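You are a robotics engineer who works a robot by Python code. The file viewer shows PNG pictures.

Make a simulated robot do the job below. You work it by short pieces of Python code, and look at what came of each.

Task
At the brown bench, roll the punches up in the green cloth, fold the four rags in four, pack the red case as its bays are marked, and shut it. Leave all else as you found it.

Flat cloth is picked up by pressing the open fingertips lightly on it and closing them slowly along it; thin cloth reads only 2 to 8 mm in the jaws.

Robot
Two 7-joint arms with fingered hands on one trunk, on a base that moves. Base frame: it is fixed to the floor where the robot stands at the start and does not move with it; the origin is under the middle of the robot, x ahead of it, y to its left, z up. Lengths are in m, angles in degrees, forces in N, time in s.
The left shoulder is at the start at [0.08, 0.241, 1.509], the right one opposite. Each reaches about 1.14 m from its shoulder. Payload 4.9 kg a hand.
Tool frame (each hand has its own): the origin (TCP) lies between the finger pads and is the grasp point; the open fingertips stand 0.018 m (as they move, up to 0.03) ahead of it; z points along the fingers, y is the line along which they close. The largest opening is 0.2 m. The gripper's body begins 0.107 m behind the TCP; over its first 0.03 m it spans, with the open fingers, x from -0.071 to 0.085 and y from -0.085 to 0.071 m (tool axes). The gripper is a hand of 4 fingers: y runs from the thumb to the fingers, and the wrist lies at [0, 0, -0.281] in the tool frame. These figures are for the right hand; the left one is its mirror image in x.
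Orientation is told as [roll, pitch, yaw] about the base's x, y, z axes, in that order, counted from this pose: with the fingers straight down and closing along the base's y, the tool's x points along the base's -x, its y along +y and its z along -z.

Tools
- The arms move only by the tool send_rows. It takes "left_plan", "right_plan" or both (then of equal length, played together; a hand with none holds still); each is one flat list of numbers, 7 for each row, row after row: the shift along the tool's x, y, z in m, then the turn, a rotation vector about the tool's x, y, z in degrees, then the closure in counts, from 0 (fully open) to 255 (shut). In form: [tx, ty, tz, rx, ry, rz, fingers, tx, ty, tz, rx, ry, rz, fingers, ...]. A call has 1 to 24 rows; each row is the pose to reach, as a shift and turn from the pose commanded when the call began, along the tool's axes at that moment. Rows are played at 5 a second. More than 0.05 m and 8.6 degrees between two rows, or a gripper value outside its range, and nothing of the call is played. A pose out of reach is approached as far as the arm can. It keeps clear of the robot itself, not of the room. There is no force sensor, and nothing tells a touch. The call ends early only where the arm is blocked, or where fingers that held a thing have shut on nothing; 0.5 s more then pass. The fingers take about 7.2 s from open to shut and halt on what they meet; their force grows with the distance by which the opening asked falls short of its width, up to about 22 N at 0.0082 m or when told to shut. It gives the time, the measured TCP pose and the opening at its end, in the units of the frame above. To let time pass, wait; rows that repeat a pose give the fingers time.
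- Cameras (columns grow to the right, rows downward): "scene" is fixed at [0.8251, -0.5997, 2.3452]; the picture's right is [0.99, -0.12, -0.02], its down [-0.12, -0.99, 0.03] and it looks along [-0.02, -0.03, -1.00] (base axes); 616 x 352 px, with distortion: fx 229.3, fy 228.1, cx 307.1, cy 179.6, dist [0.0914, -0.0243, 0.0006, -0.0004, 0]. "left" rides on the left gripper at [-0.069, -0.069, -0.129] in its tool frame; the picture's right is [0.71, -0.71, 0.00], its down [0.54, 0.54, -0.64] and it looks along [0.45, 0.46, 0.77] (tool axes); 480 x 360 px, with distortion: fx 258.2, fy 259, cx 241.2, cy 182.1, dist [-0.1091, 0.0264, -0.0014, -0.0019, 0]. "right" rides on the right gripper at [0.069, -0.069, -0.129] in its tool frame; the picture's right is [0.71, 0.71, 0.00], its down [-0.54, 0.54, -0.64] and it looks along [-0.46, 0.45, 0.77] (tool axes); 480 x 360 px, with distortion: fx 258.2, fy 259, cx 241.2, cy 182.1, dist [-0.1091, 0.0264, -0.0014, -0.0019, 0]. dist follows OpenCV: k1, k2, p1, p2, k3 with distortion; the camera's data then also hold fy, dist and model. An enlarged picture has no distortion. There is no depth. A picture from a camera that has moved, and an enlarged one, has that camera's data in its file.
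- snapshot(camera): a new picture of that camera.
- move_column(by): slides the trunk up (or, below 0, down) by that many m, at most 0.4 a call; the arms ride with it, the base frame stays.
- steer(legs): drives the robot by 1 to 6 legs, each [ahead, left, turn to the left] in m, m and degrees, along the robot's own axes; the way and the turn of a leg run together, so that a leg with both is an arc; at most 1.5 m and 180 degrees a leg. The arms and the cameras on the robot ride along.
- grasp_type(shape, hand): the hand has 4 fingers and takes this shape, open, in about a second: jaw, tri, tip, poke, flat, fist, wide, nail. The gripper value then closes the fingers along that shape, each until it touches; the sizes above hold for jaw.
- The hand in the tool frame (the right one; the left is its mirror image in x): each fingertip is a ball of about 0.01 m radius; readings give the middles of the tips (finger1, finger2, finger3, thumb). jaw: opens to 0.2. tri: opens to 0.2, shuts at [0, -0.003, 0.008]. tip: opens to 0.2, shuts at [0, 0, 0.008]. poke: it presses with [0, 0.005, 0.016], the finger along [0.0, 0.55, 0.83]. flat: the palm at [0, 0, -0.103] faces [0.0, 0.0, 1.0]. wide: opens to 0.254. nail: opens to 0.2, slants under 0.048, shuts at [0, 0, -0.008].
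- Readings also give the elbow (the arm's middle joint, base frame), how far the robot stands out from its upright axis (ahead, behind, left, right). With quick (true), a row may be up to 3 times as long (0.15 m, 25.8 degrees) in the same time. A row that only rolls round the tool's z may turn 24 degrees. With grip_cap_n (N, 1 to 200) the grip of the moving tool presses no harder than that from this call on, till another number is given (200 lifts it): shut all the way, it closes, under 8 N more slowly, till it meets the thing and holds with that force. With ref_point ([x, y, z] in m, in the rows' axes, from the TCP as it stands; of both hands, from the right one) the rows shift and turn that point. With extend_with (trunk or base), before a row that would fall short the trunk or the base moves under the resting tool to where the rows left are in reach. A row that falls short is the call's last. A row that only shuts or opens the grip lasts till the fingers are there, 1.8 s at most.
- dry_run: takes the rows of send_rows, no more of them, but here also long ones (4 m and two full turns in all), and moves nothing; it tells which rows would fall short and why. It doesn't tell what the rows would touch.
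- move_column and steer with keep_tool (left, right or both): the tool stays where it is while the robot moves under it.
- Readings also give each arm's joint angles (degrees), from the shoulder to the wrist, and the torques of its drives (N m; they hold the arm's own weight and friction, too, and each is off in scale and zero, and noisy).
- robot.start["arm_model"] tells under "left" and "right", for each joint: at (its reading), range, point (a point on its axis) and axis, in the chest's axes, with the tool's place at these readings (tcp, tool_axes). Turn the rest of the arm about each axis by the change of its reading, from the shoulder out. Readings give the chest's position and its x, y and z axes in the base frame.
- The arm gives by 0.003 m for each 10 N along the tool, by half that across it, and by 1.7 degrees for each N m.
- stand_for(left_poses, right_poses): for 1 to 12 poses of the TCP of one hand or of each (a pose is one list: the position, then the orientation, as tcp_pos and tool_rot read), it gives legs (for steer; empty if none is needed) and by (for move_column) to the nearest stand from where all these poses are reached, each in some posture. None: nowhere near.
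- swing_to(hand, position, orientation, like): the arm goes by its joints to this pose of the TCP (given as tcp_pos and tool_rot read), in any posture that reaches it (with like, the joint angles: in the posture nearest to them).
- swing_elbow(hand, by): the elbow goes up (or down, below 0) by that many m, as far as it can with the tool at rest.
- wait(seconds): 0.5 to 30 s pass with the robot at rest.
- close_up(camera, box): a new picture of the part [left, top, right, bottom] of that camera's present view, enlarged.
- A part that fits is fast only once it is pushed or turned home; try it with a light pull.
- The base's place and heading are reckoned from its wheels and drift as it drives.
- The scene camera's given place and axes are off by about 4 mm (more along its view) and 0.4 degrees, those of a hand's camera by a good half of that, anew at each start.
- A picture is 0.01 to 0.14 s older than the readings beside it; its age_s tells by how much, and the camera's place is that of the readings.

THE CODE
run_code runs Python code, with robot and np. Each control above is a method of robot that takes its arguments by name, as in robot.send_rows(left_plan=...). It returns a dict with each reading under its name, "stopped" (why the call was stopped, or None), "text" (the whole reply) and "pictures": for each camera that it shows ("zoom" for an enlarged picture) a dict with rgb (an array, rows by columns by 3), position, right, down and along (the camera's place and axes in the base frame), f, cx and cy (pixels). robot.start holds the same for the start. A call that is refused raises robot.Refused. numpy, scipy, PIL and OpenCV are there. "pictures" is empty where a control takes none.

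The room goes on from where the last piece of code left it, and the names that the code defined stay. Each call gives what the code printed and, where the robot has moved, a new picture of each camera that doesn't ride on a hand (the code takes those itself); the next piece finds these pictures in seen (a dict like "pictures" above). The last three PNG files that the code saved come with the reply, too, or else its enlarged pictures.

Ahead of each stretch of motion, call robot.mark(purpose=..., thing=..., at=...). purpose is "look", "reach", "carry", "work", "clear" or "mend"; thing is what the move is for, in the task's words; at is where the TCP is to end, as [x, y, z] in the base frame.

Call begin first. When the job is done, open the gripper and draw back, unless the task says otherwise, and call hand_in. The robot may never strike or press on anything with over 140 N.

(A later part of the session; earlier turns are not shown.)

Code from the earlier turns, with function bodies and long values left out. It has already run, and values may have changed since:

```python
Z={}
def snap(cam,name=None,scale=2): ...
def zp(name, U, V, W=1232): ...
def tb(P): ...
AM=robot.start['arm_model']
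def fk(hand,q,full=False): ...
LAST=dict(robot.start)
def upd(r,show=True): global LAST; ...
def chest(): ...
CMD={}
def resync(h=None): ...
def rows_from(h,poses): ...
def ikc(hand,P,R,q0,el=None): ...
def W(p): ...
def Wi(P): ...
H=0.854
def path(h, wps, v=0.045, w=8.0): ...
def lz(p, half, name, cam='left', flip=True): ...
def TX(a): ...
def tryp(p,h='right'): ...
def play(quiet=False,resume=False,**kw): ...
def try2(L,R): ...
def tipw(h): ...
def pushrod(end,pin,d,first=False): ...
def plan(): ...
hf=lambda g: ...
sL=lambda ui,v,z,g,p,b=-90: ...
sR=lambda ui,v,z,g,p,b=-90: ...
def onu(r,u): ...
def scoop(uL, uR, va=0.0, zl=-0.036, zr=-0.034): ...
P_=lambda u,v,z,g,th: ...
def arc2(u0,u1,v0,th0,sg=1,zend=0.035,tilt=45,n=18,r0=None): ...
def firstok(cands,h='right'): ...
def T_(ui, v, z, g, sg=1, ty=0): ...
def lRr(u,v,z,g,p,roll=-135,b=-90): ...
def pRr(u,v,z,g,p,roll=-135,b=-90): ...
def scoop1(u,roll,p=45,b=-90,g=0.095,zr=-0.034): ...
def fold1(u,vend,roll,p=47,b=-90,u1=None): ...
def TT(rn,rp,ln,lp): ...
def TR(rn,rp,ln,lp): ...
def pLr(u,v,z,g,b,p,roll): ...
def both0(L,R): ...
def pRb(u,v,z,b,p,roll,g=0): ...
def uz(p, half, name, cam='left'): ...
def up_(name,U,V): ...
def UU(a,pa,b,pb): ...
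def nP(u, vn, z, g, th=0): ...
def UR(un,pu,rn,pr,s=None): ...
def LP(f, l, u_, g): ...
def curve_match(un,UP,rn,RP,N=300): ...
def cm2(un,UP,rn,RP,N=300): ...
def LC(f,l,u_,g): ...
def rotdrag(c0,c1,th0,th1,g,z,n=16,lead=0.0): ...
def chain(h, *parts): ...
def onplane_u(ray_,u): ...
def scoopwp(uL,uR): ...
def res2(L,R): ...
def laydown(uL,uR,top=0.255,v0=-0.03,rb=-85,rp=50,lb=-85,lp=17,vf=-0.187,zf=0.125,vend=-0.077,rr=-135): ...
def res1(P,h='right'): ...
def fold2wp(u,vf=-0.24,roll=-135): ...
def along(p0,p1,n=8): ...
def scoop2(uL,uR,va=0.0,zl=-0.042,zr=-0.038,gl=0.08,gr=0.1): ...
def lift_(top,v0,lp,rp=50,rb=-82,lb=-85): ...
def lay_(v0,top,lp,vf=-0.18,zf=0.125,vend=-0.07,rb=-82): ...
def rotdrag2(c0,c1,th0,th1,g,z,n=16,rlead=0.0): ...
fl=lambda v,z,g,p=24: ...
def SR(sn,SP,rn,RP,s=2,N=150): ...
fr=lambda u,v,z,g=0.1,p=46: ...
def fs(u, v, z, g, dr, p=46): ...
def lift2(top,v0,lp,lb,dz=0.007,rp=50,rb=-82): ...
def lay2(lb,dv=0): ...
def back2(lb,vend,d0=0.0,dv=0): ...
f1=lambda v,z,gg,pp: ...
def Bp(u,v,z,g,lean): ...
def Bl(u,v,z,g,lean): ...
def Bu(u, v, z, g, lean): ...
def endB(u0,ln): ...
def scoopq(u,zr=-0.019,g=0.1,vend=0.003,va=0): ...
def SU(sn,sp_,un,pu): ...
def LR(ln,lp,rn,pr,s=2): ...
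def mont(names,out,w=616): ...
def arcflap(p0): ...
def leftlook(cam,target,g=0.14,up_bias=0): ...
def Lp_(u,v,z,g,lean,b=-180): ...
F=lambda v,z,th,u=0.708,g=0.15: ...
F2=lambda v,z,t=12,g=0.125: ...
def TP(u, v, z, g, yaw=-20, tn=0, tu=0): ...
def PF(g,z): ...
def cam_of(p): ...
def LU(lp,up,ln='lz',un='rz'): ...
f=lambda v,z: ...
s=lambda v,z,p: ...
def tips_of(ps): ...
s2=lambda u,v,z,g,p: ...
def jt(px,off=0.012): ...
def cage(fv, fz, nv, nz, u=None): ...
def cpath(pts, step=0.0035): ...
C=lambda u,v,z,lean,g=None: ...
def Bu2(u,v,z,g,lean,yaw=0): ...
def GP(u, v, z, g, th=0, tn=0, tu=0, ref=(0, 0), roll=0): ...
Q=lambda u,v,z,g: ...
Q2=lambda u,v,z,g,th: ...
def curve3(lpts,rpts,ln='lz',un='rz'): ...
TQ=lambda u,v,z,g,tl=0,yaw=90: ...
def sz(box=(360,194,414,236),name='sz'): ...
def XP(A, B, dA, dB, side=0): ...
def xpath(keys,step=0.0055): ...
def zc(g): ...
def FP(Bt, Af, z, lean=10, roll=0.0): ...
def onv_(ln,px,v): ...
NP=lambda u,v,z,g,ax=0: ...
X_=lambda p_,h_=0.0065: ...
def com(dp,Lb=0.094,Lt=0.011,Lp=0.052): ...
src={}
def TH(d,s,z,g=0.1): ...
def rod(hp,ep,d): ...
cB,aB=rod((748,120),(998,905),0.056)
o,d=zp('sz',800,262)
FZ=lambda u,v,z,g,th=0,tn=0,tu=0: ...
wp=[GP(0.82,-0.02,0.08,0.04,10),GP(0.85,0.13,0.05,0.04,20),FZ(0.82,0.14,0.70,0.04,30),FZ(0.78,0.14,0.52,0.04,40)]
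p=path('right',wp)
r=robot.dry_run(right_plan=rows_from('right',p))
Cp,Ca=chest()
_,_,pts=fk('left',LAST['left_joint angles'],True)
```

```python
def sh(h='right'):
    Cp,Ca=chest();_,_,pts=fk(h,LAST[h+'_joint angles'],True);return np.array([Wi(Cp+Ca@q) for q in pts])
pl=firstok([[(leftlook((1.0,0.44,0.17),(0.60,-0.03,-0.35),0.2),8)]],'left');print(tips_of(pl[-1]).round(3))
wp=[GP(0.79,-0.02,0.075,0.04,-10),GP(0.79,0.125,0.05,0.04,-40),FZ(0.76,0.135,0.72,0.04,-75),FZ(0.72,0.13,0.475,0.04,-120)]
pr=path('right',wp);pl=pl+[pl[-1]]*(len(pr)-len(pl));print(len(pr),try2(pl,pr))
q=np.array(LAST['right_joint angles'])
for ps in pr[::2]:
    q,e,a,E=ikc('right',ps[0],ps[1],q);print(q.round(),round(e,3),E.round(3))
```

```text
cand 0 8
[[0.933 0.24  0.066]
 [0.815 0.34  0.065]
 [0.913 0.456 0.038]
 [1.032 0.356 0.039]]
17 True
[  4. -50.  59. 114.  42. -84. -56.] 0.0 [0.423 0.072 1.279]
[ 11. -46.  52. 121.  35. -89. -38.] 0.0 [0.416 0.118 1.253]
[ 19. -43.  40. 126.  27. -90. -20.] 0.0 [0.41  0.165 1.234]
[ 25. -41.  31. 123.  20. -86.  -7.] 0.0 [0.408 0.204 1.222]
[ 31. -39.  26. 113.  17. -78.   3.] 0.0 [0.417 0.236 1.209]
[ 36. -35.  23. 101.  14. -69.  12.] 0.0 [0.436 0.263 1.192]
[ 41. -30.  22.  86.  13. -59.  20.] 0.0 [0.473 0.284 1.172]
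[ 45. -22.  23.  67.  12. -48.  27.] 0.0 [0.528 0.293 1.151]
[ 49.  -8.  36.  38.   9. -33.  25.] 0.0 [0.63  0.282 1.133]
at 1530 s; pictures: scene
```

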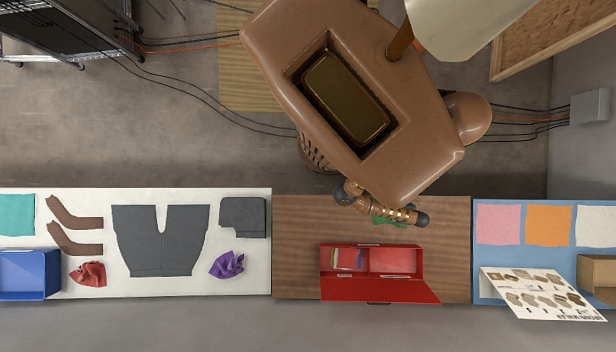

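```python
robot.mark(purpose='mend',thing='fetch the first fallen punch from the floor',at=W([0.542,-0.023,0.016]).tolist())
play(right=pr,left=pl,resume=True);print(sh().round(3),LAST['trunk travel left (down, up)'])
snap('left','l');snap('right','r')
```

```text
left t 1534.0 tcp [0.9233 0.3496 0.9145] err [-0.7  0.6  0.6] gap 0.1998 q [-39.1, 39.9, -51.6, 58.7, 40.2, -86.4, -136.6]
right t 1534.0 tcp [0.7197 0.131  0.4831] err [-0.1  1.   0.1] gap 0.0393 q [9.0, -17.0, 39.0, 41.5, 22.0, -29.8, 51.4]
[[0.633 0.309 1.69 ]
 [0.633 0.307 1.579]
 [0.6   0.284 1.451]
 [0.564 0.226 1.143]
 [0.588 0.197 1.01 ]
 [0.717 0.139 0.767]
 [0.717 0.138 0.697]] [-0.597, 0.243]
at 1534 s; pictures: scene, s_l.png, s_r.png
```

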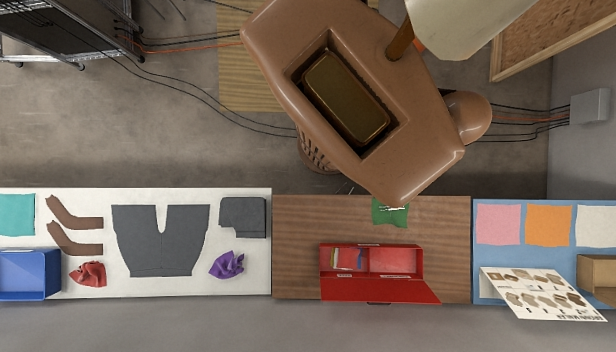

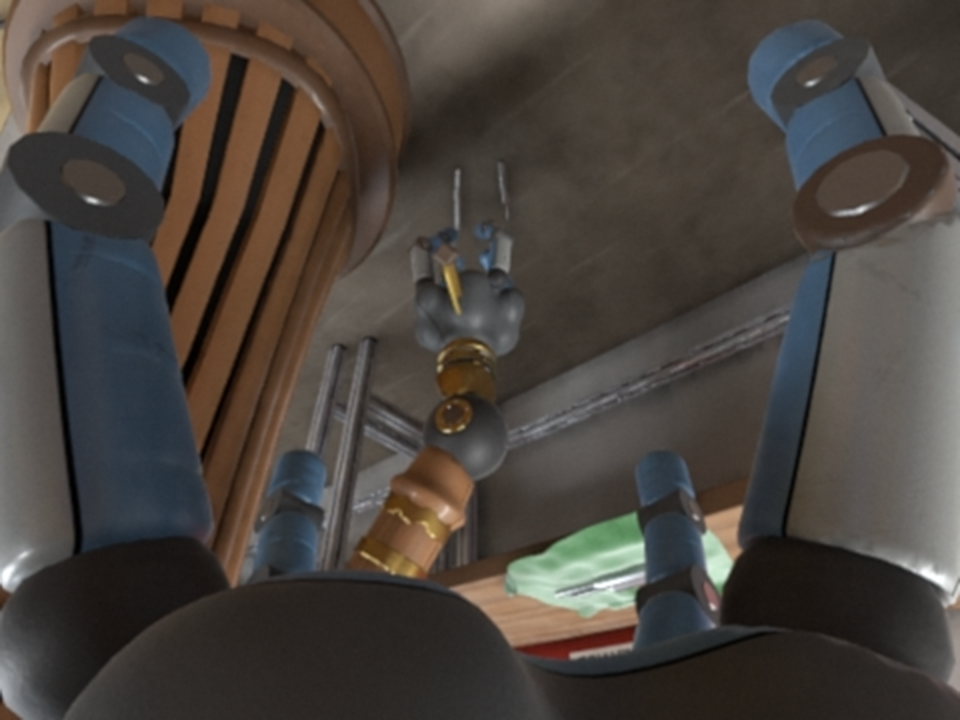

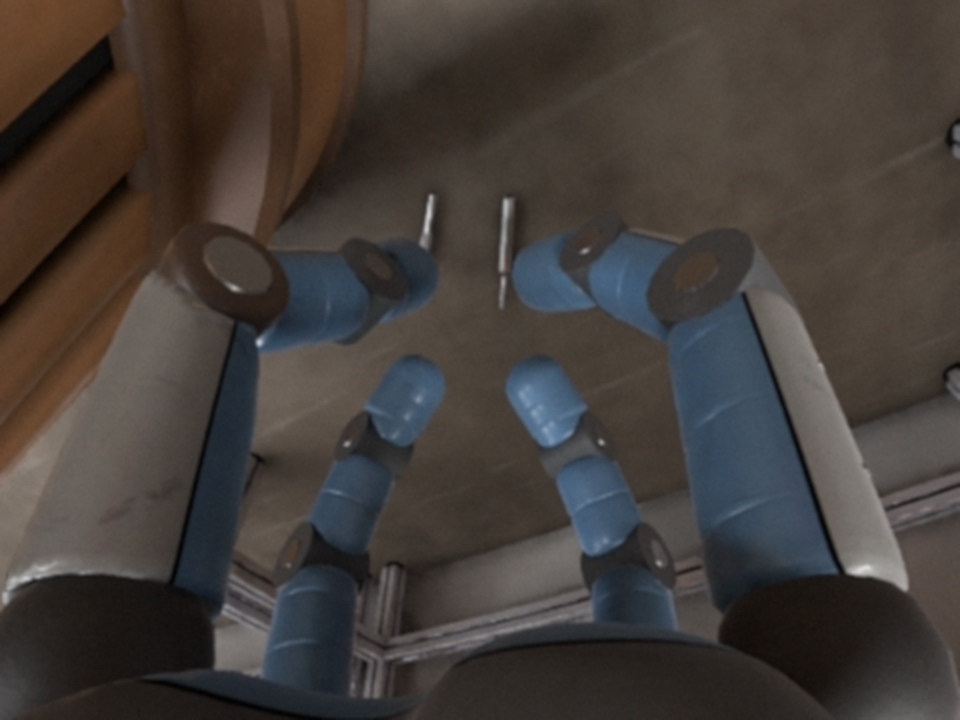

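```python
r=upd(robot.move_column(by=-0.25));resync();print(r['stopped'],sh()[[1,3,5]].round(3),Wi(LAST['right_tcp_pos']).round(3))
S0=sh()[1]
def onsph(u,v,R_=0.845):
    return S0[2]-np.sqrt(R_**2-(u-S0[0])**2-(v-S0[1])**2)-0.292
wp=[FZ(0.65,0.04,onsph(0.65,0.04),0.04,-128),FZ(0.545,-0.02,onsph(0.545,-0.02),0.04,-133.4)]
print(onsph(0.545,-0.02))
p=firstok([wp]);play(right=p,resume=True);print(sh()[[1,3,5]].round(3))
snap('left','l');snap('right','r')
```

```text
None [[0.632 0.308 1.329]
 [0.564 0.226 0.893]
 [0.718 0.14  0.518]] [0.719 0.131 0.233]
0.2632553209446747
cand 0 6
right t 1539.5 tcp [ 0.5448 -0.0207  0.2713] err [-0.3 -0.7  0. ] gap 0.0393 q [8.3, -29.0, 52.8, 37.6, 52.5, -29.4, 24.5]
[[ 0.632  0.307  1.329]
 [ 0.489  0.166  0.927]
 [ 0.541 -0.013  0.557]]
at 1540 s; pictures: scene, s_l.png, s_r.png
```

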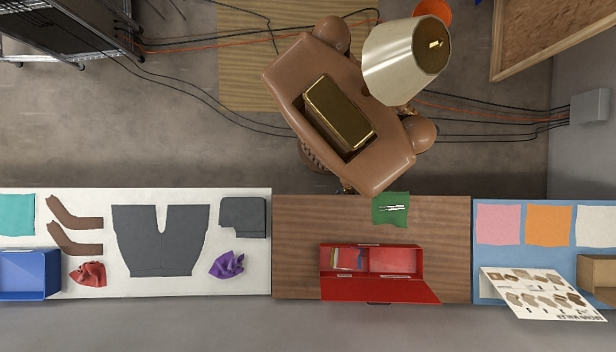

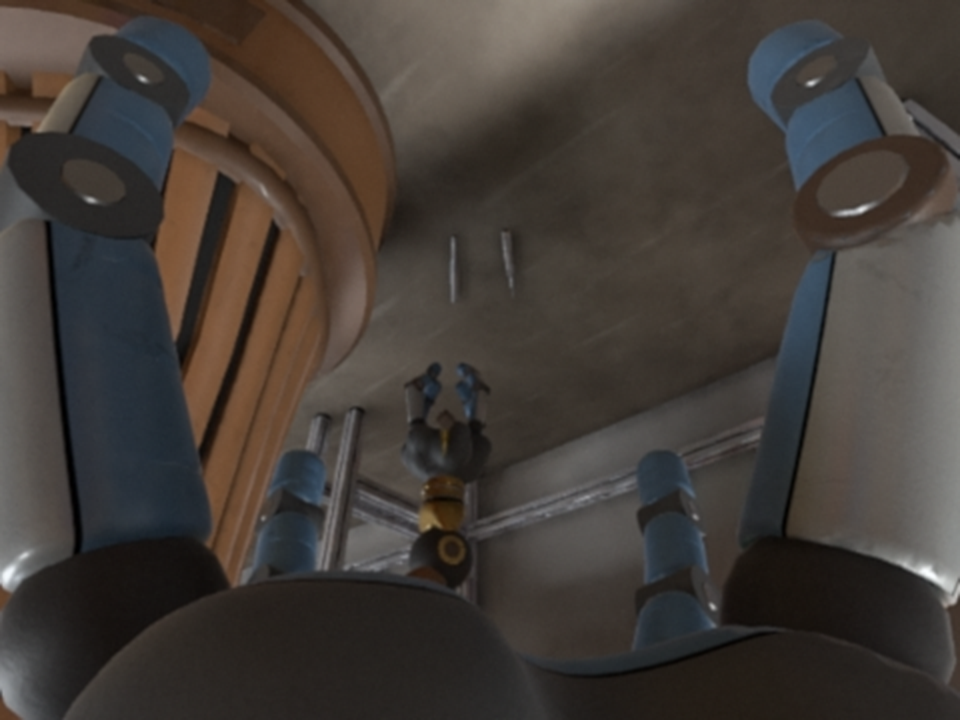

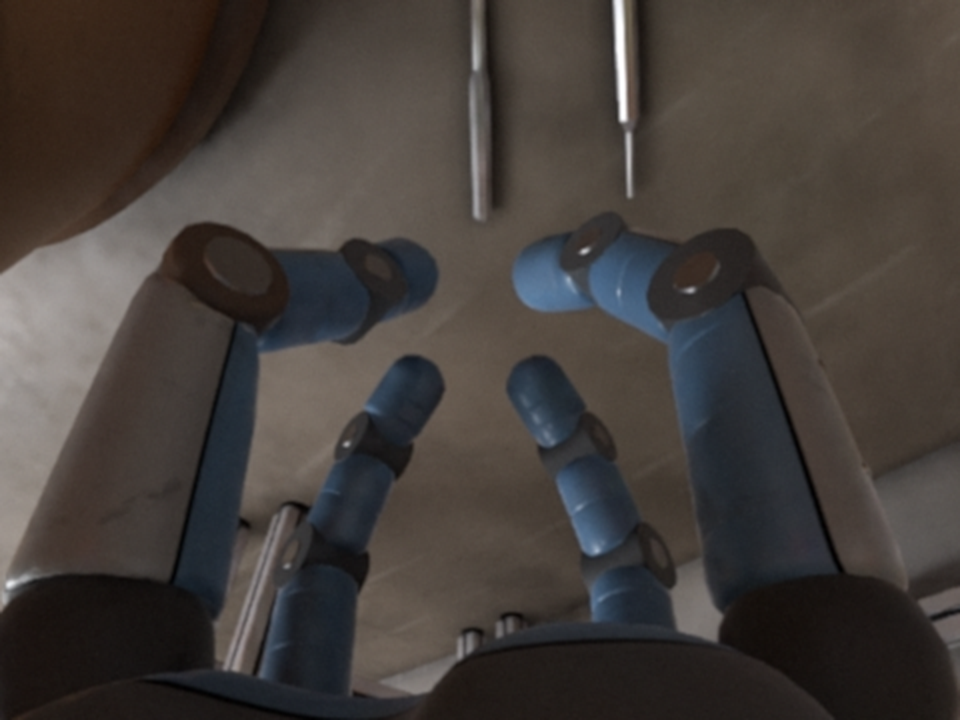

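```python
r=upd(robot.move_column(by=-0.212));resync();print(r['stopped'],sh()[[1,3,5]].round(3),Wi(LAST['right_tcp_pos']).round(3))
snap('right','r');uz([0.545,-0.02,0.007],0.11,'rz','right');lz([0.56,-0.03,0.02],0.15,'lz')
```

```text
None [[ 0.631  0.307  1.117]
 [ 0.487  0.166  0.716]
 [ 0.542 -0.012  0.345]] [ 0.544 -0.02   0.06 ]
at 1543 s; pictures: scene, s_r.png, z_rz.png, z_lz.png
```

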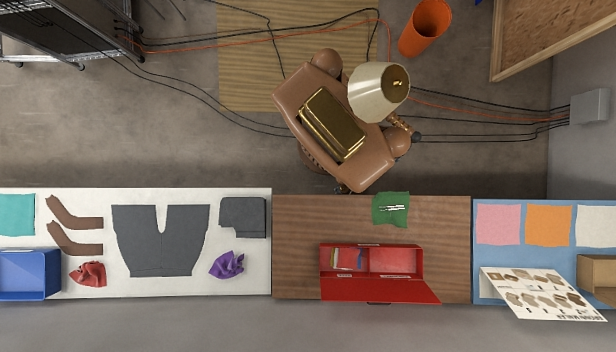

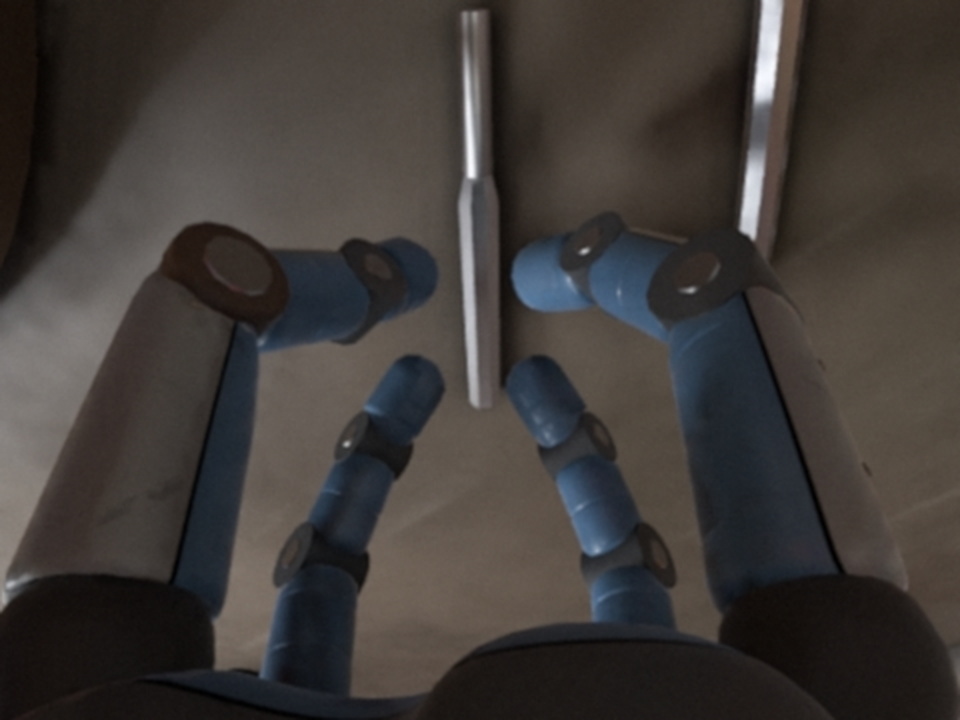

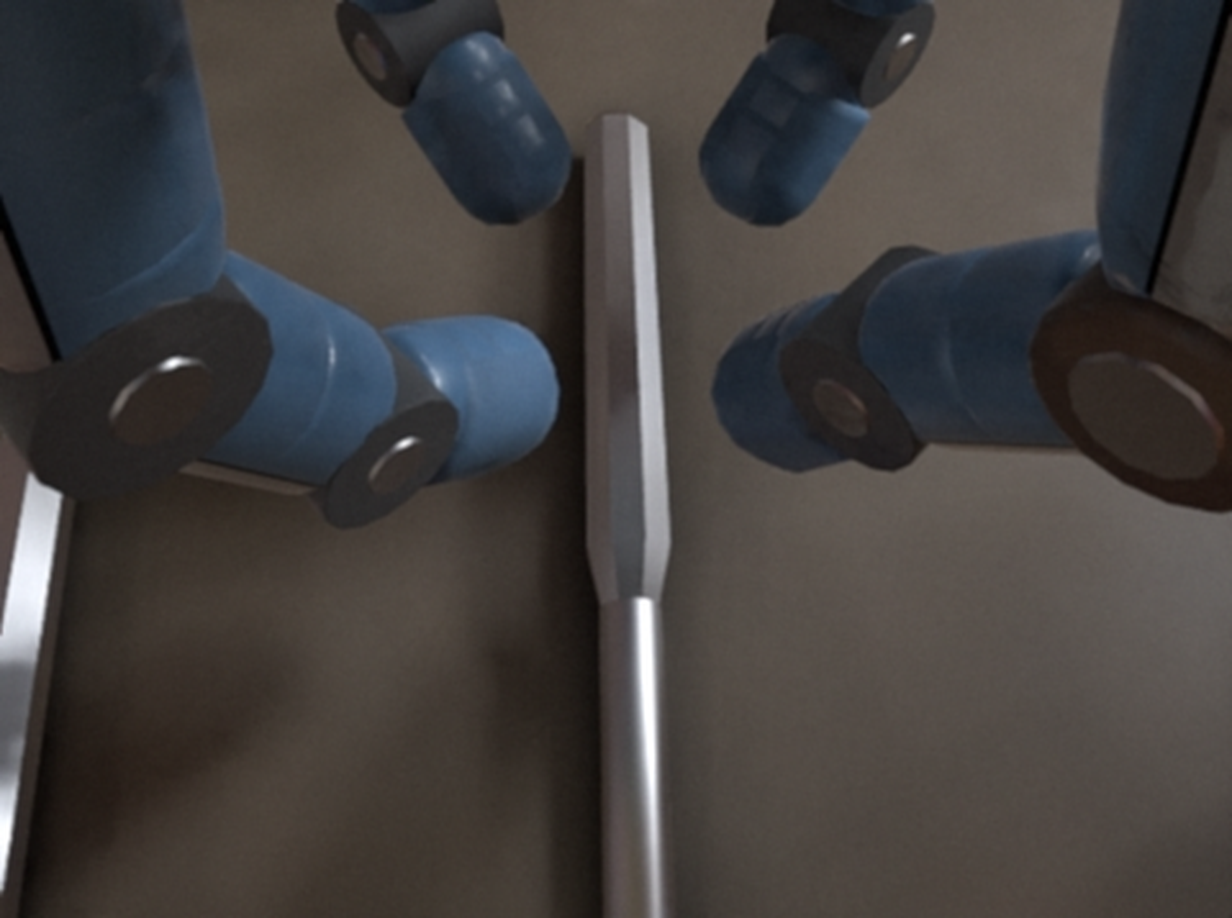

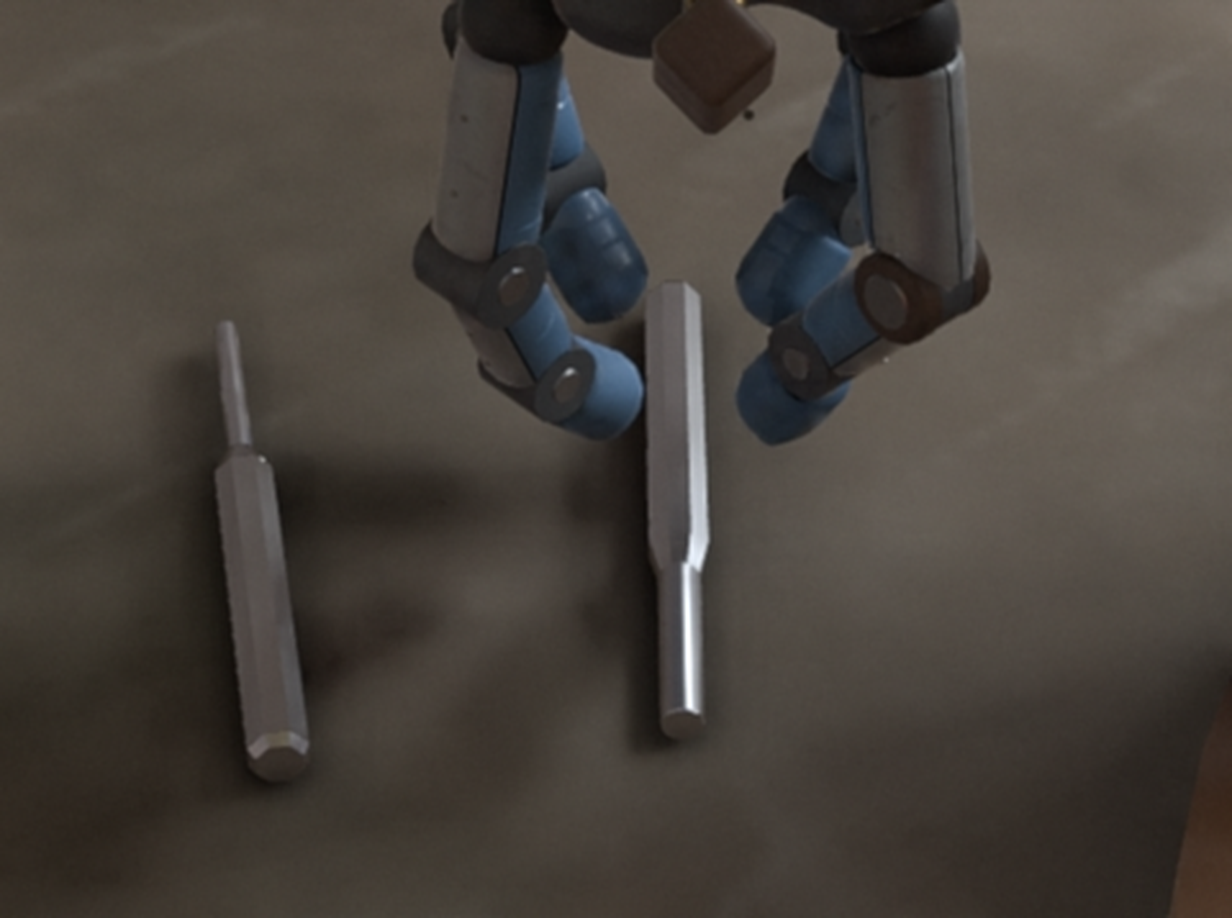

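```python
uz((0.545,-0.02,0.006),0.10,'rz','right')
print(Z['rz']['rgb'].shape,Z['rz']['Wd'])
for p_ in [(618,128),(628,600),(632,915)]:
    print(X_(p_,0.0065-H))
print(Wi(np.array(LAST['right_tcp_pos'])), np.array([Wi(np.array(t)) for t in (LAST['right_fingertips'].values() if isinstance(LAST['right_fingertips'],dict) else LAST['right_fingertips'])]))
print(LAST['trunk travel left (down, up)'])
print(sh())
```

```text
(358, 480, 3) 1232
[ 0.4972 -0.0705]
[0.5627 0.0015]
[0.591 0.032]
[ 0.5443 -0.0203  0.0598] [[-0.6377  0.6479  0.0076]
 [-0.671   0.673   0.008 ]
 [-0.6977  0.6409  0.0082]
 [-0.6651  0.615   0.0084]]
[-0.135, 0.705]
[[ 0.6309  0.3085  1.2275]
 [ 0.6311  0.3072  1.1172]
 [ 0.577   0.2692  1.0006]
 [ 0.4871  0.1658  0.716 ]
 [ 0.478   0.1119  0.5887]
 [ 0.542  -0.0117  0.345 ]
 [ 0.5423 -0.0123  0.275 ]]
at 1543 s; pictures: z_rz.png
```

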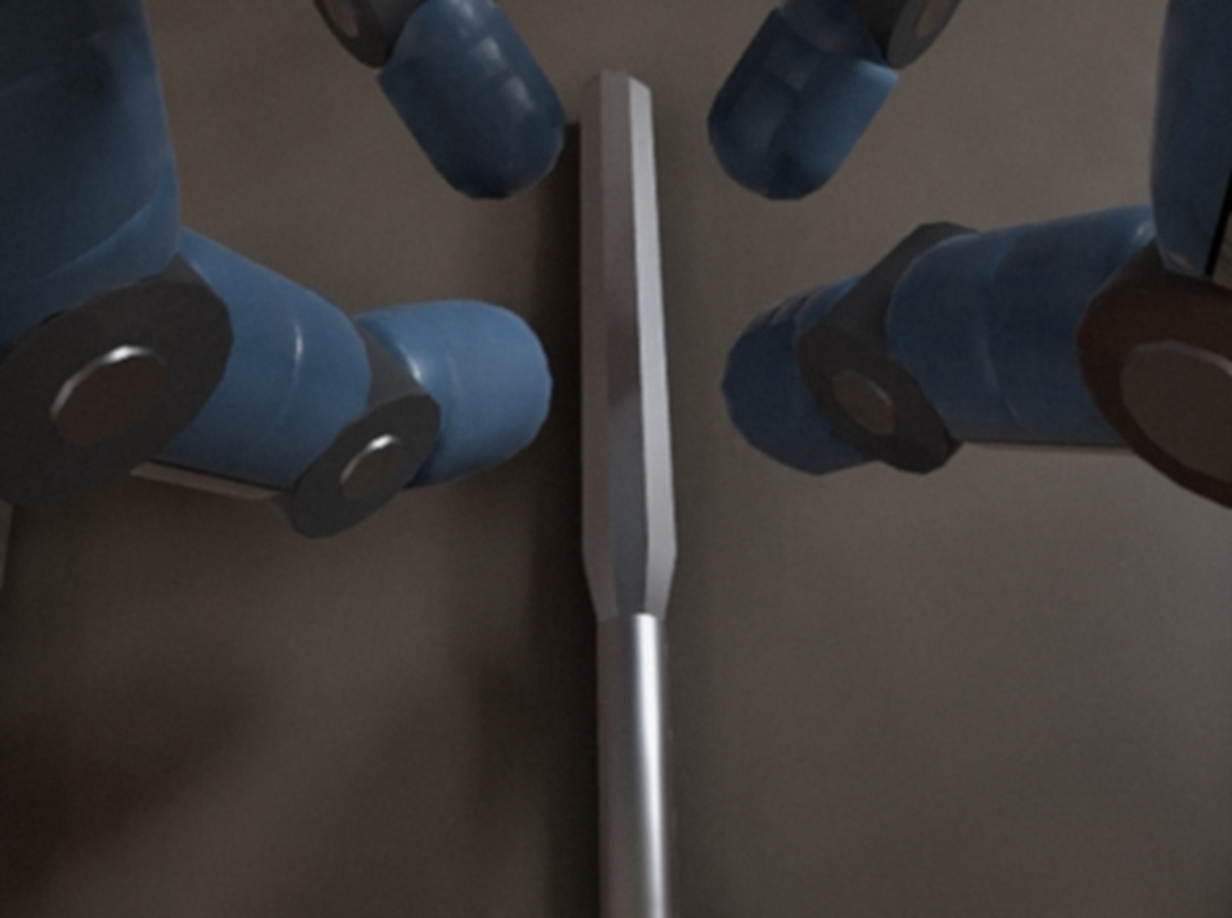

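```python
pts=np.array([X_(p_,0.0065-H) for p_ in [(617,84),(630,560),(633,620),(634,915)]]);print(pts)
d=(pts[-1]-pts[0]);d/=np.linalg.norm(d);print(np.degrees(np.arctan2(-d[1],-d[0])), pts[0]+0.065*d)
print(tips_of(CMD['right'])+[0,0,H], tips_of(CMD['right']).mean(0)+[0,0,H])
print(src[max(src.keys())-3] if isinstance(src,dict) else '')
```

```text
[[ 0.4887 -0.0798]
 [ 0.5582 -0.0029]
 [ 0.5643  0.0042]
 [ 0.5908  0.0321]]
-132.34489549795262 [ 0.5325 -0.0318]
[[ 0.5738 -0.0193  0.0518]
 [ 0.5453 -0.0497  0.0517]
 [ 0.5148 -0.0212  0.0518]
 [ 0.5434  0.0092  0.0519]] [ 0.5443 -0.0203  0.0518]
p=firstok([[(TQ(0.725,0.008,0.018,0.03,32),5),TQ(0.725,0.035,0.045,0.05,30),TQ(0.74,0.0,0.10,0.06,15,50),GP(0.75,-0.07,0.11,0.07,-30,5)]])
play(right=p,resume=True)
upd(robot.grasp_type(shape='jaw',hand='right'));resync()
lz([0.725,-0.10,H+0.02],0.15,'lz');uz([0.72,-0.1,H+0.01],0.17,'rz','right');sz((345,192,425,238))
at 1543 s; pictures: none, as the robot has not moved
```

```python
robot.mark(purpose='mend',thing='fallen punch',at=list(W(np.array([0.536,-0.028,0.016]))))
upd(robot.move_column(by=-0.034));resync()
print(Wi(np.array(LAST['right_tcp_pos'])))
p=firstok([[(FZ(0.537,-0.0265,0.013,0.038,-132.5),1),(FZ(0.536,-0.028,0.008,0.038,-132.5),1)]])
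play(right=p)
uz((0.54,-0.025,0.006),0.10,'rz','right');print(LAST['right_joint torques'])
```

```text
[ 0.5447 -0.0198  0.0253]
cand 0 2
right t 1544.6 tcp [ 0.5359 -0.0279  0.0195] err [-0.1  0.1  3.5] gap 0.0387 q [2.5, -27.9, 56.8, 30.8, 59.8, -27.2, 17.2]
[-0.57, -17.55, 0.73, 0.1, -0.59, 0.53, 0.0]
at 1545 s; pictures: scene, z_rz.png
```

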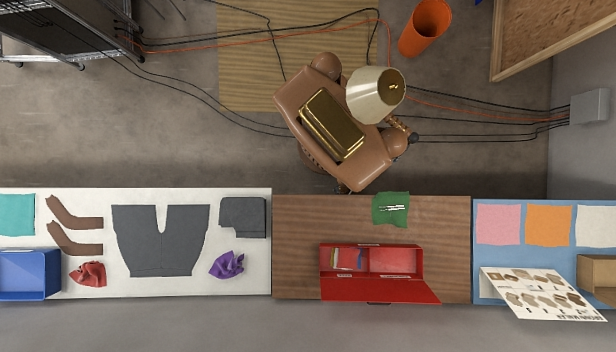

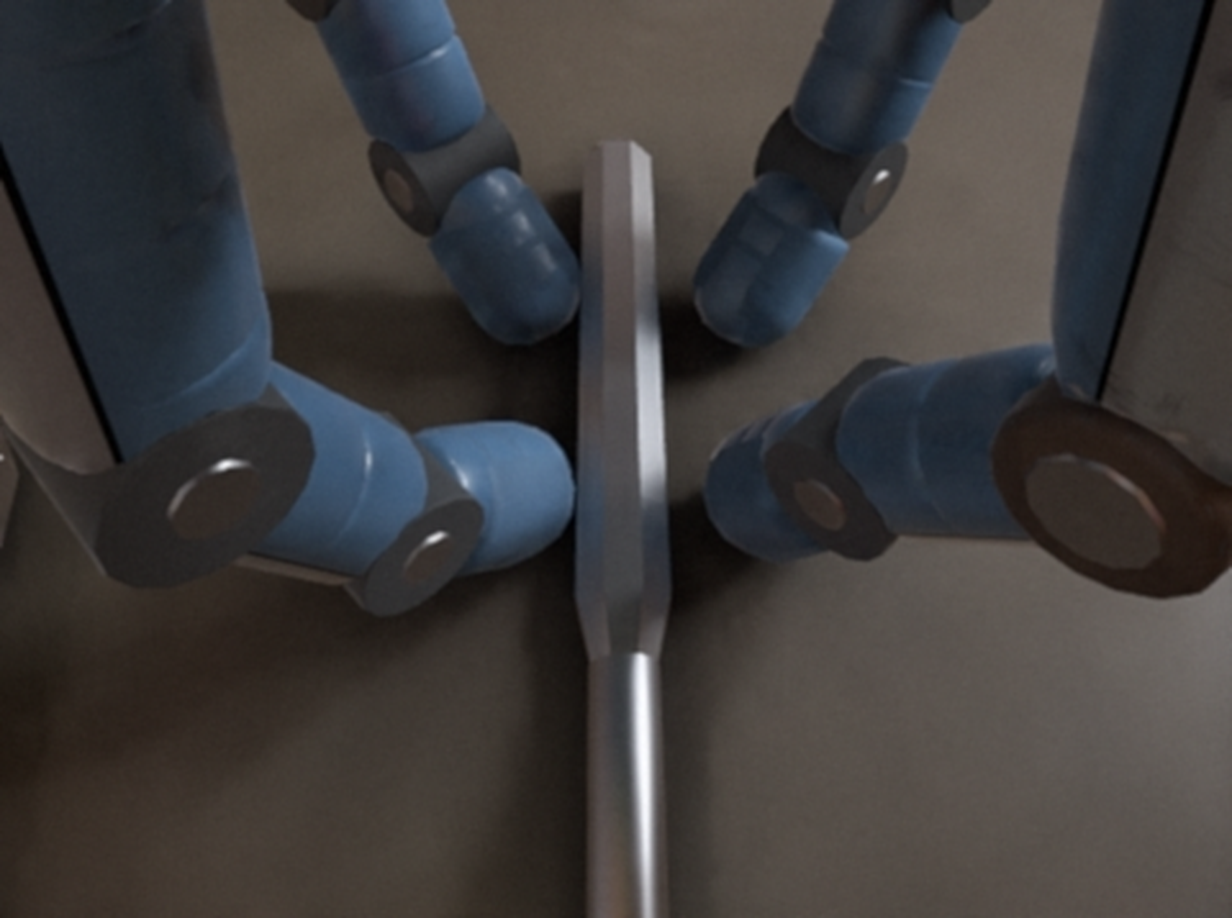

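```python
play(right=[FZ(0.5378,-0.0297,0.0108,0.038,-132.5)],quiet=True)
play(right=[FZ(0.5378,-0.0297,0.0108,0.0,-132.5)],grip_cap_n=12)
uz((0.54,-0.025,0.006),0.10,'rz','right');print(LAST['right_joint torques'])
```

```text
right t 1546.8 tcp [ 0.5368 -0.0307  0.0201] err [-1.1 -0.9  1.3] gap 0.0219 q [3.1, -28.2, 56.0, 31.8, 58.5, -27.0, 18.6]
[-0.57, -16.84, 0.45, 1.77, -0.25, -0.02, 0.11]
at 1547 s; pictures: scene, z_rz.png
```

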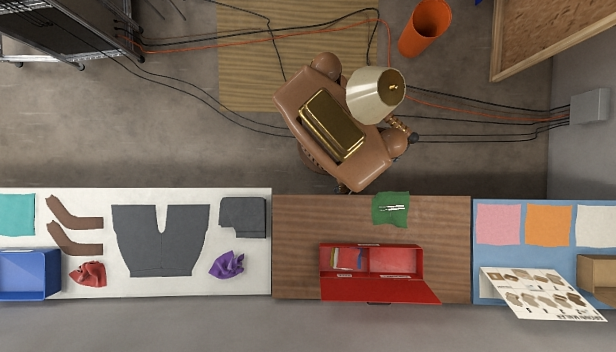

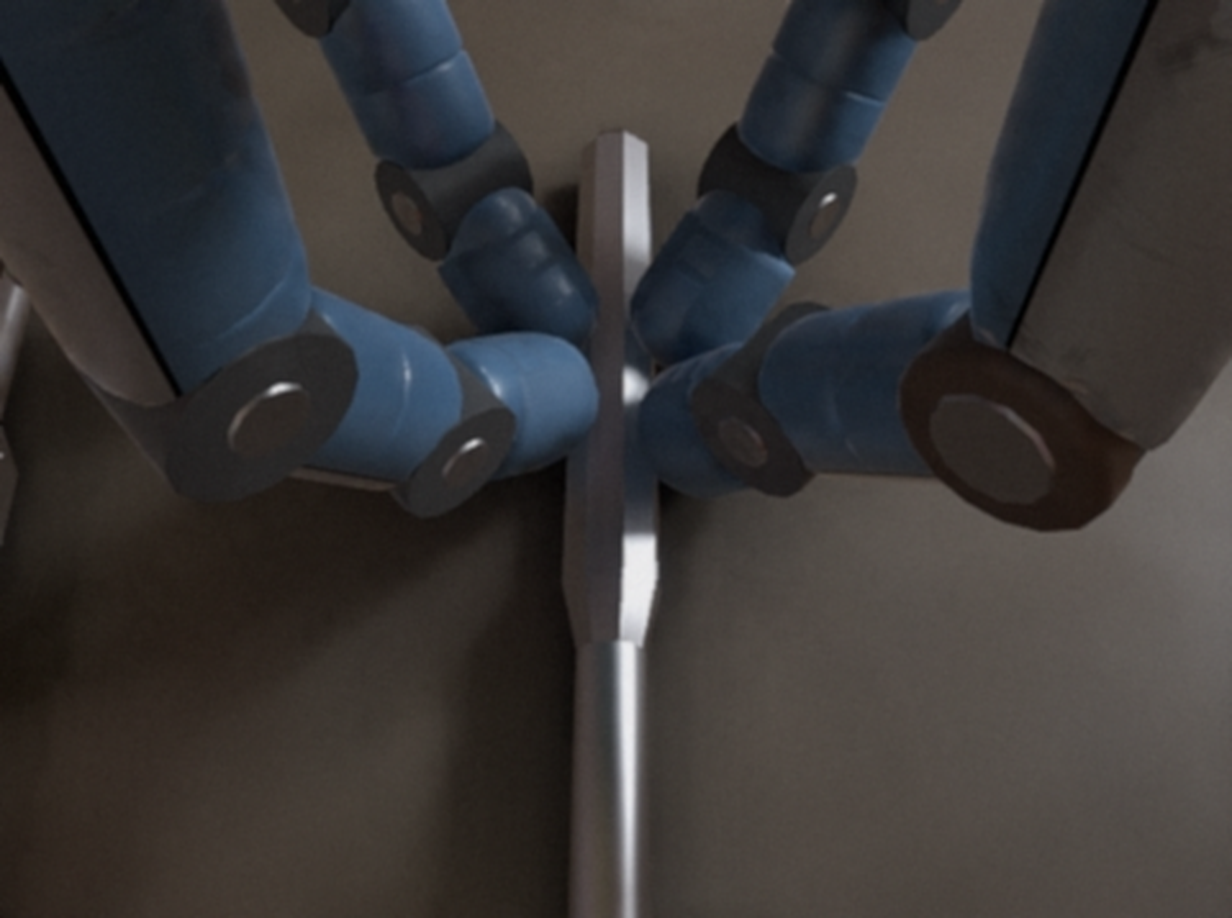

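```python
robot.mark(purpose='carry',thing='fallen punch',at=list(W(np.array([0.771,-0.059,H+0.03]))))
p=firstok([[(FZ(0.5378,-0.0297,0.02,0.0,-132.5),2),(FZ(0.545,-0.02,0.05,0.0,-132.5),2)]])
play(right=p)
uz((0.545,-0.02,0.045),0.12,'rz','right')
for i in sorted(src.keys())[-1:]:pass
print([k for k in src.keys()][-5:])
```

```text
cand 0 4
right t 1549.2 tcp [ 0.5459 -0.0204  0.0578] err [ 0.8 -0.5 -0.2] gap 0.0207 q [10.8, -37.2, 39.7, 51.6, 48.6, -30.5, 41.3]
[555, 556, 557, 558, 559]
at 1549 s; pictures: scene, z_rz.png
```

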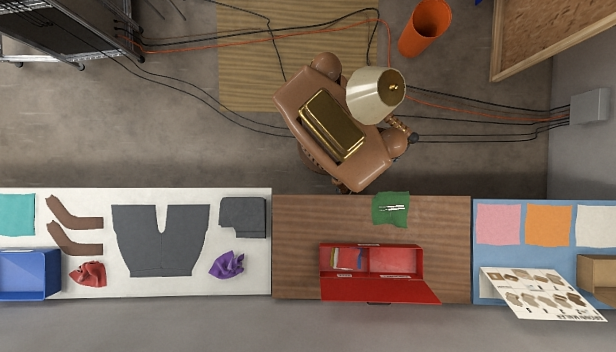

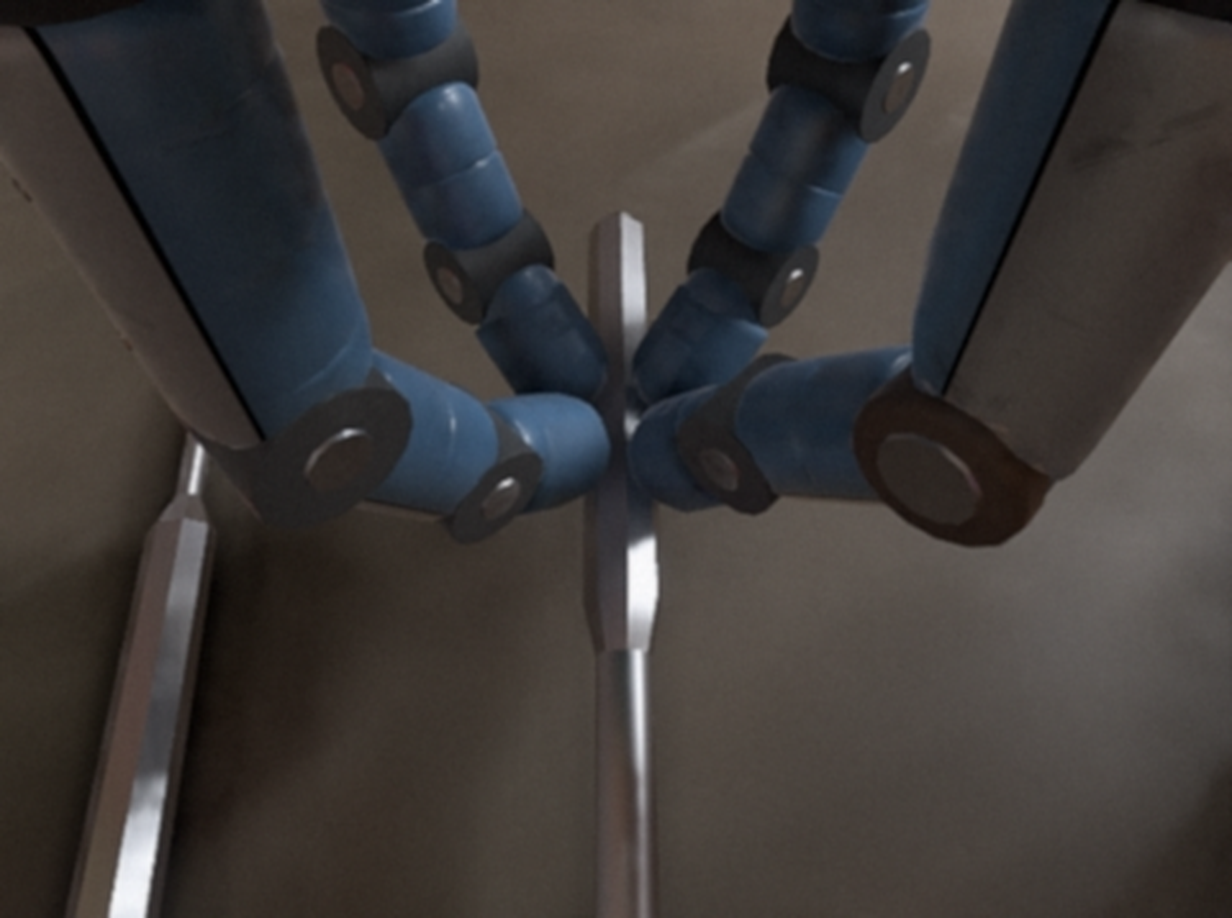

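```python
print(sh())
print(LAST['right_finger_gap'], LAST['trunk travel left (down, up)'])
import linecache
ks=sorted([k for k in linecache.cache.keys() if 'code' in k or 'piece' in k or '<' in k])
print(ks[-10:])
```

```text
[[ 0.6307  0.3085  1.1943]
 [ 0.6309  0.3072  1.084 ]
 [ 0.562   0.2637  0.9776]
 [ 0.4364  0.1528  0.7099]
 [ 0.4442  0.0977  0.583 ]
 [ 0.543  -0.0095  0.3432]
 [ 0.5431 -0.0106  0.2732]]
0.0207 [-0.101, 0.739]
['code90', 'code91', 'code92', 'code93', 'code94', 'code95', 'code96', 'code97', 'code98', 'code99']
at 1549 s; pictures: none, as the robot has not moved
```

```python
cs=sorted([k for k in linecache.cache if k.startswith('code')],key=lambda k:int(k[4:]))
r=upd(robot.move_column(by=0.246));resync();CMD['right'][2]=255;print(r['stopped'],sh()[[1,3,5]].round(3),Wi(LAST['right_tcp_pos']).round(3),LAST['right_finger_gap'])
S0=sh()[1]
print(onsph(0.65,0.04),onsph(0.72,0.13))
wp=[FZ(0.65,0.04,onsph(0.65,0.04,0.835),0.0,-122),FZ(0.72,0.13,onsph(0.72,0.13,0.825),0.0,-105)]
p=firstok([wp]);play(right=p);print(sh()[[1,3,5]].round(3))
snap('left','l');uz(Wi(LAST['right_tcp_pos']),0.12,'rz','right')
```

```text
None [[ 0.631  0.307  1.329]
 [ 0.438  0.152  0.955]
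 [ 0.544 -0.01   0.588]] [ 0.546 -0.021  0.303] 0.0204
0.23592106705442245 0.21593934027370815
cand 0 6
right t 1554.5 tcp [0.7204 0.1303 0.2455] err [0.5 0.3 1. ] gap 0.0204 q [0.5, -22.0, 33.9, 47.0, 24.2, -30.7, 48.9]
[[0.632 0.307 1.33 ]
 [0.547 0.195 0.903]
 [0.719 0.139 0.53 ]]
at 1555 s; pictures: scene, s_l.png, z_rz.png
```

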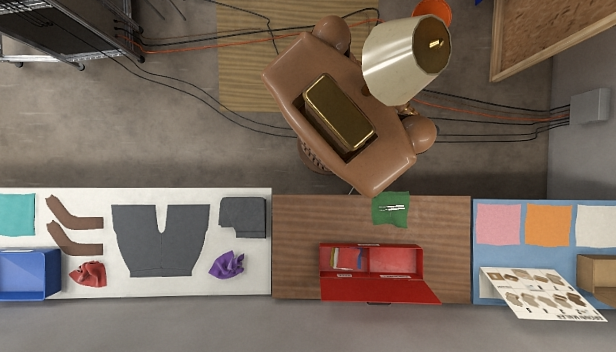

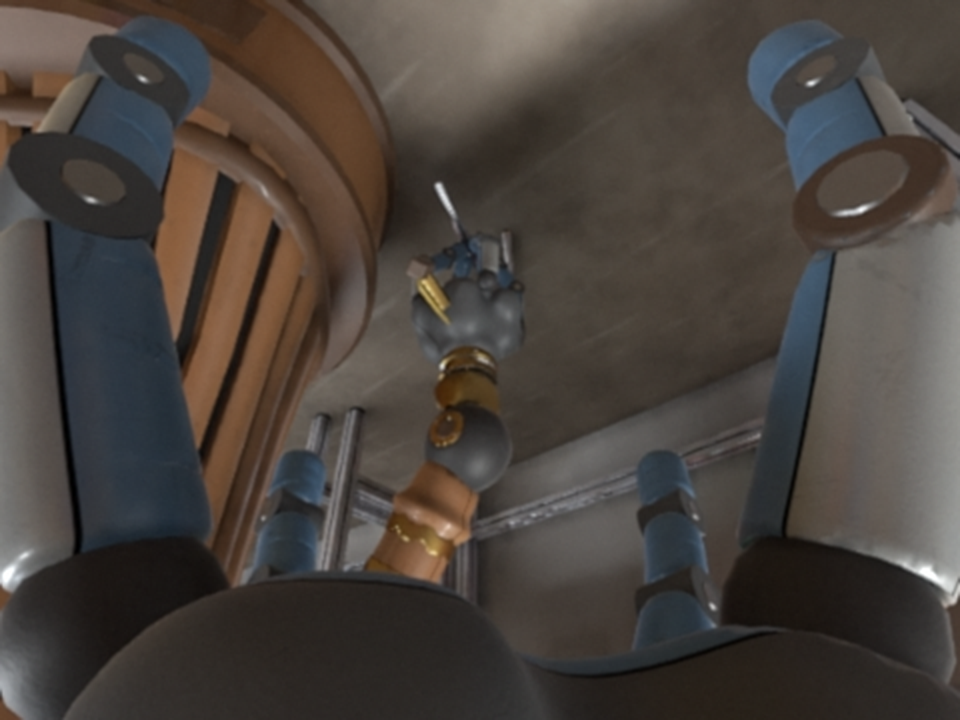

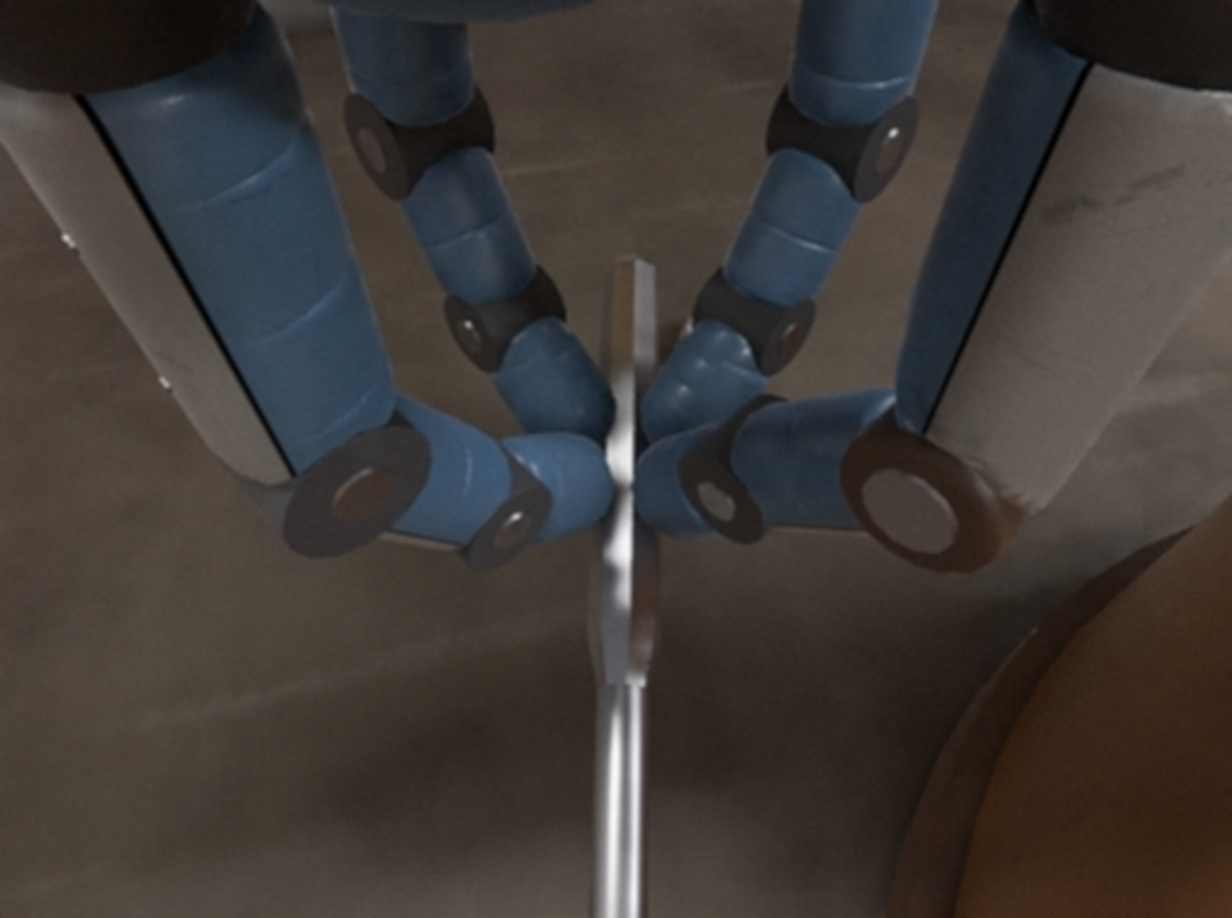

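```python
r=upd(robot.move_column(by=0.25));resync();CMD['right'][2]=255;print(r['stopped'],sh()[[1,3,5]].round(3),Wi(LAST['right_tcp_pos']).round(3),LAST['right_finger_gap'],LAST['trunk travel left (down, up)'])
wp=[FZ(0.76,0.135,0.72,0.0,-70),GP(0.785,0.125,0.05,0.0,-35),GP(0.775,0.0,0.07,0.0,-5),GP(0.771,-0.052,0.055,0.0,4)]
pr=path('right',wp);print(len(pr),tryp(pr))
pl=path('left',[(leftlook((1.0,0.35,0.14),(0.76,-0.10,0.0),0.2),6)])
pl=[CMD['left']]*(len(pr)-len(pl))+pl
print(try2(pl,pr))
```

```text
None [[0.633 0.307 1.579]
 [0.547 0.194 1.153]
 [0.719 0.138 0.779]] [0.72  0.13  0.495] 0.0204 [-0.597, 0.243]
17 True
True
at 1558 s; pictures: scene
```

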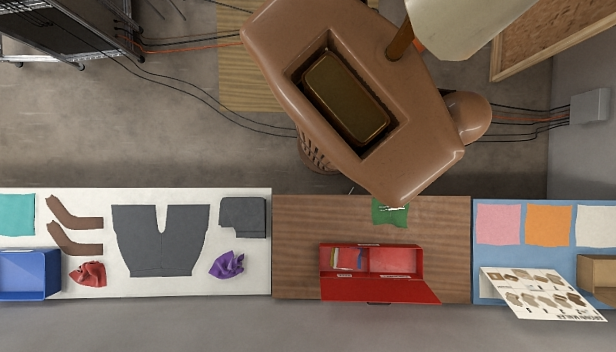

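```python
play(right=pr)
uz([0.775,-0.065,H+0.01],0.13,'rz','right');snap('left','l')
```

```text
right t 1562.6 tcp [ 0.7692 -0.051   0.9174] err [-1.7  1.2  0.4] gap 0.0204 q [7.4, -52.0, 55.2, 116.3, 40.8, -82.1, -62.4]
at 1563 s; pictures: scene, z_rz.png, s_l.png
```

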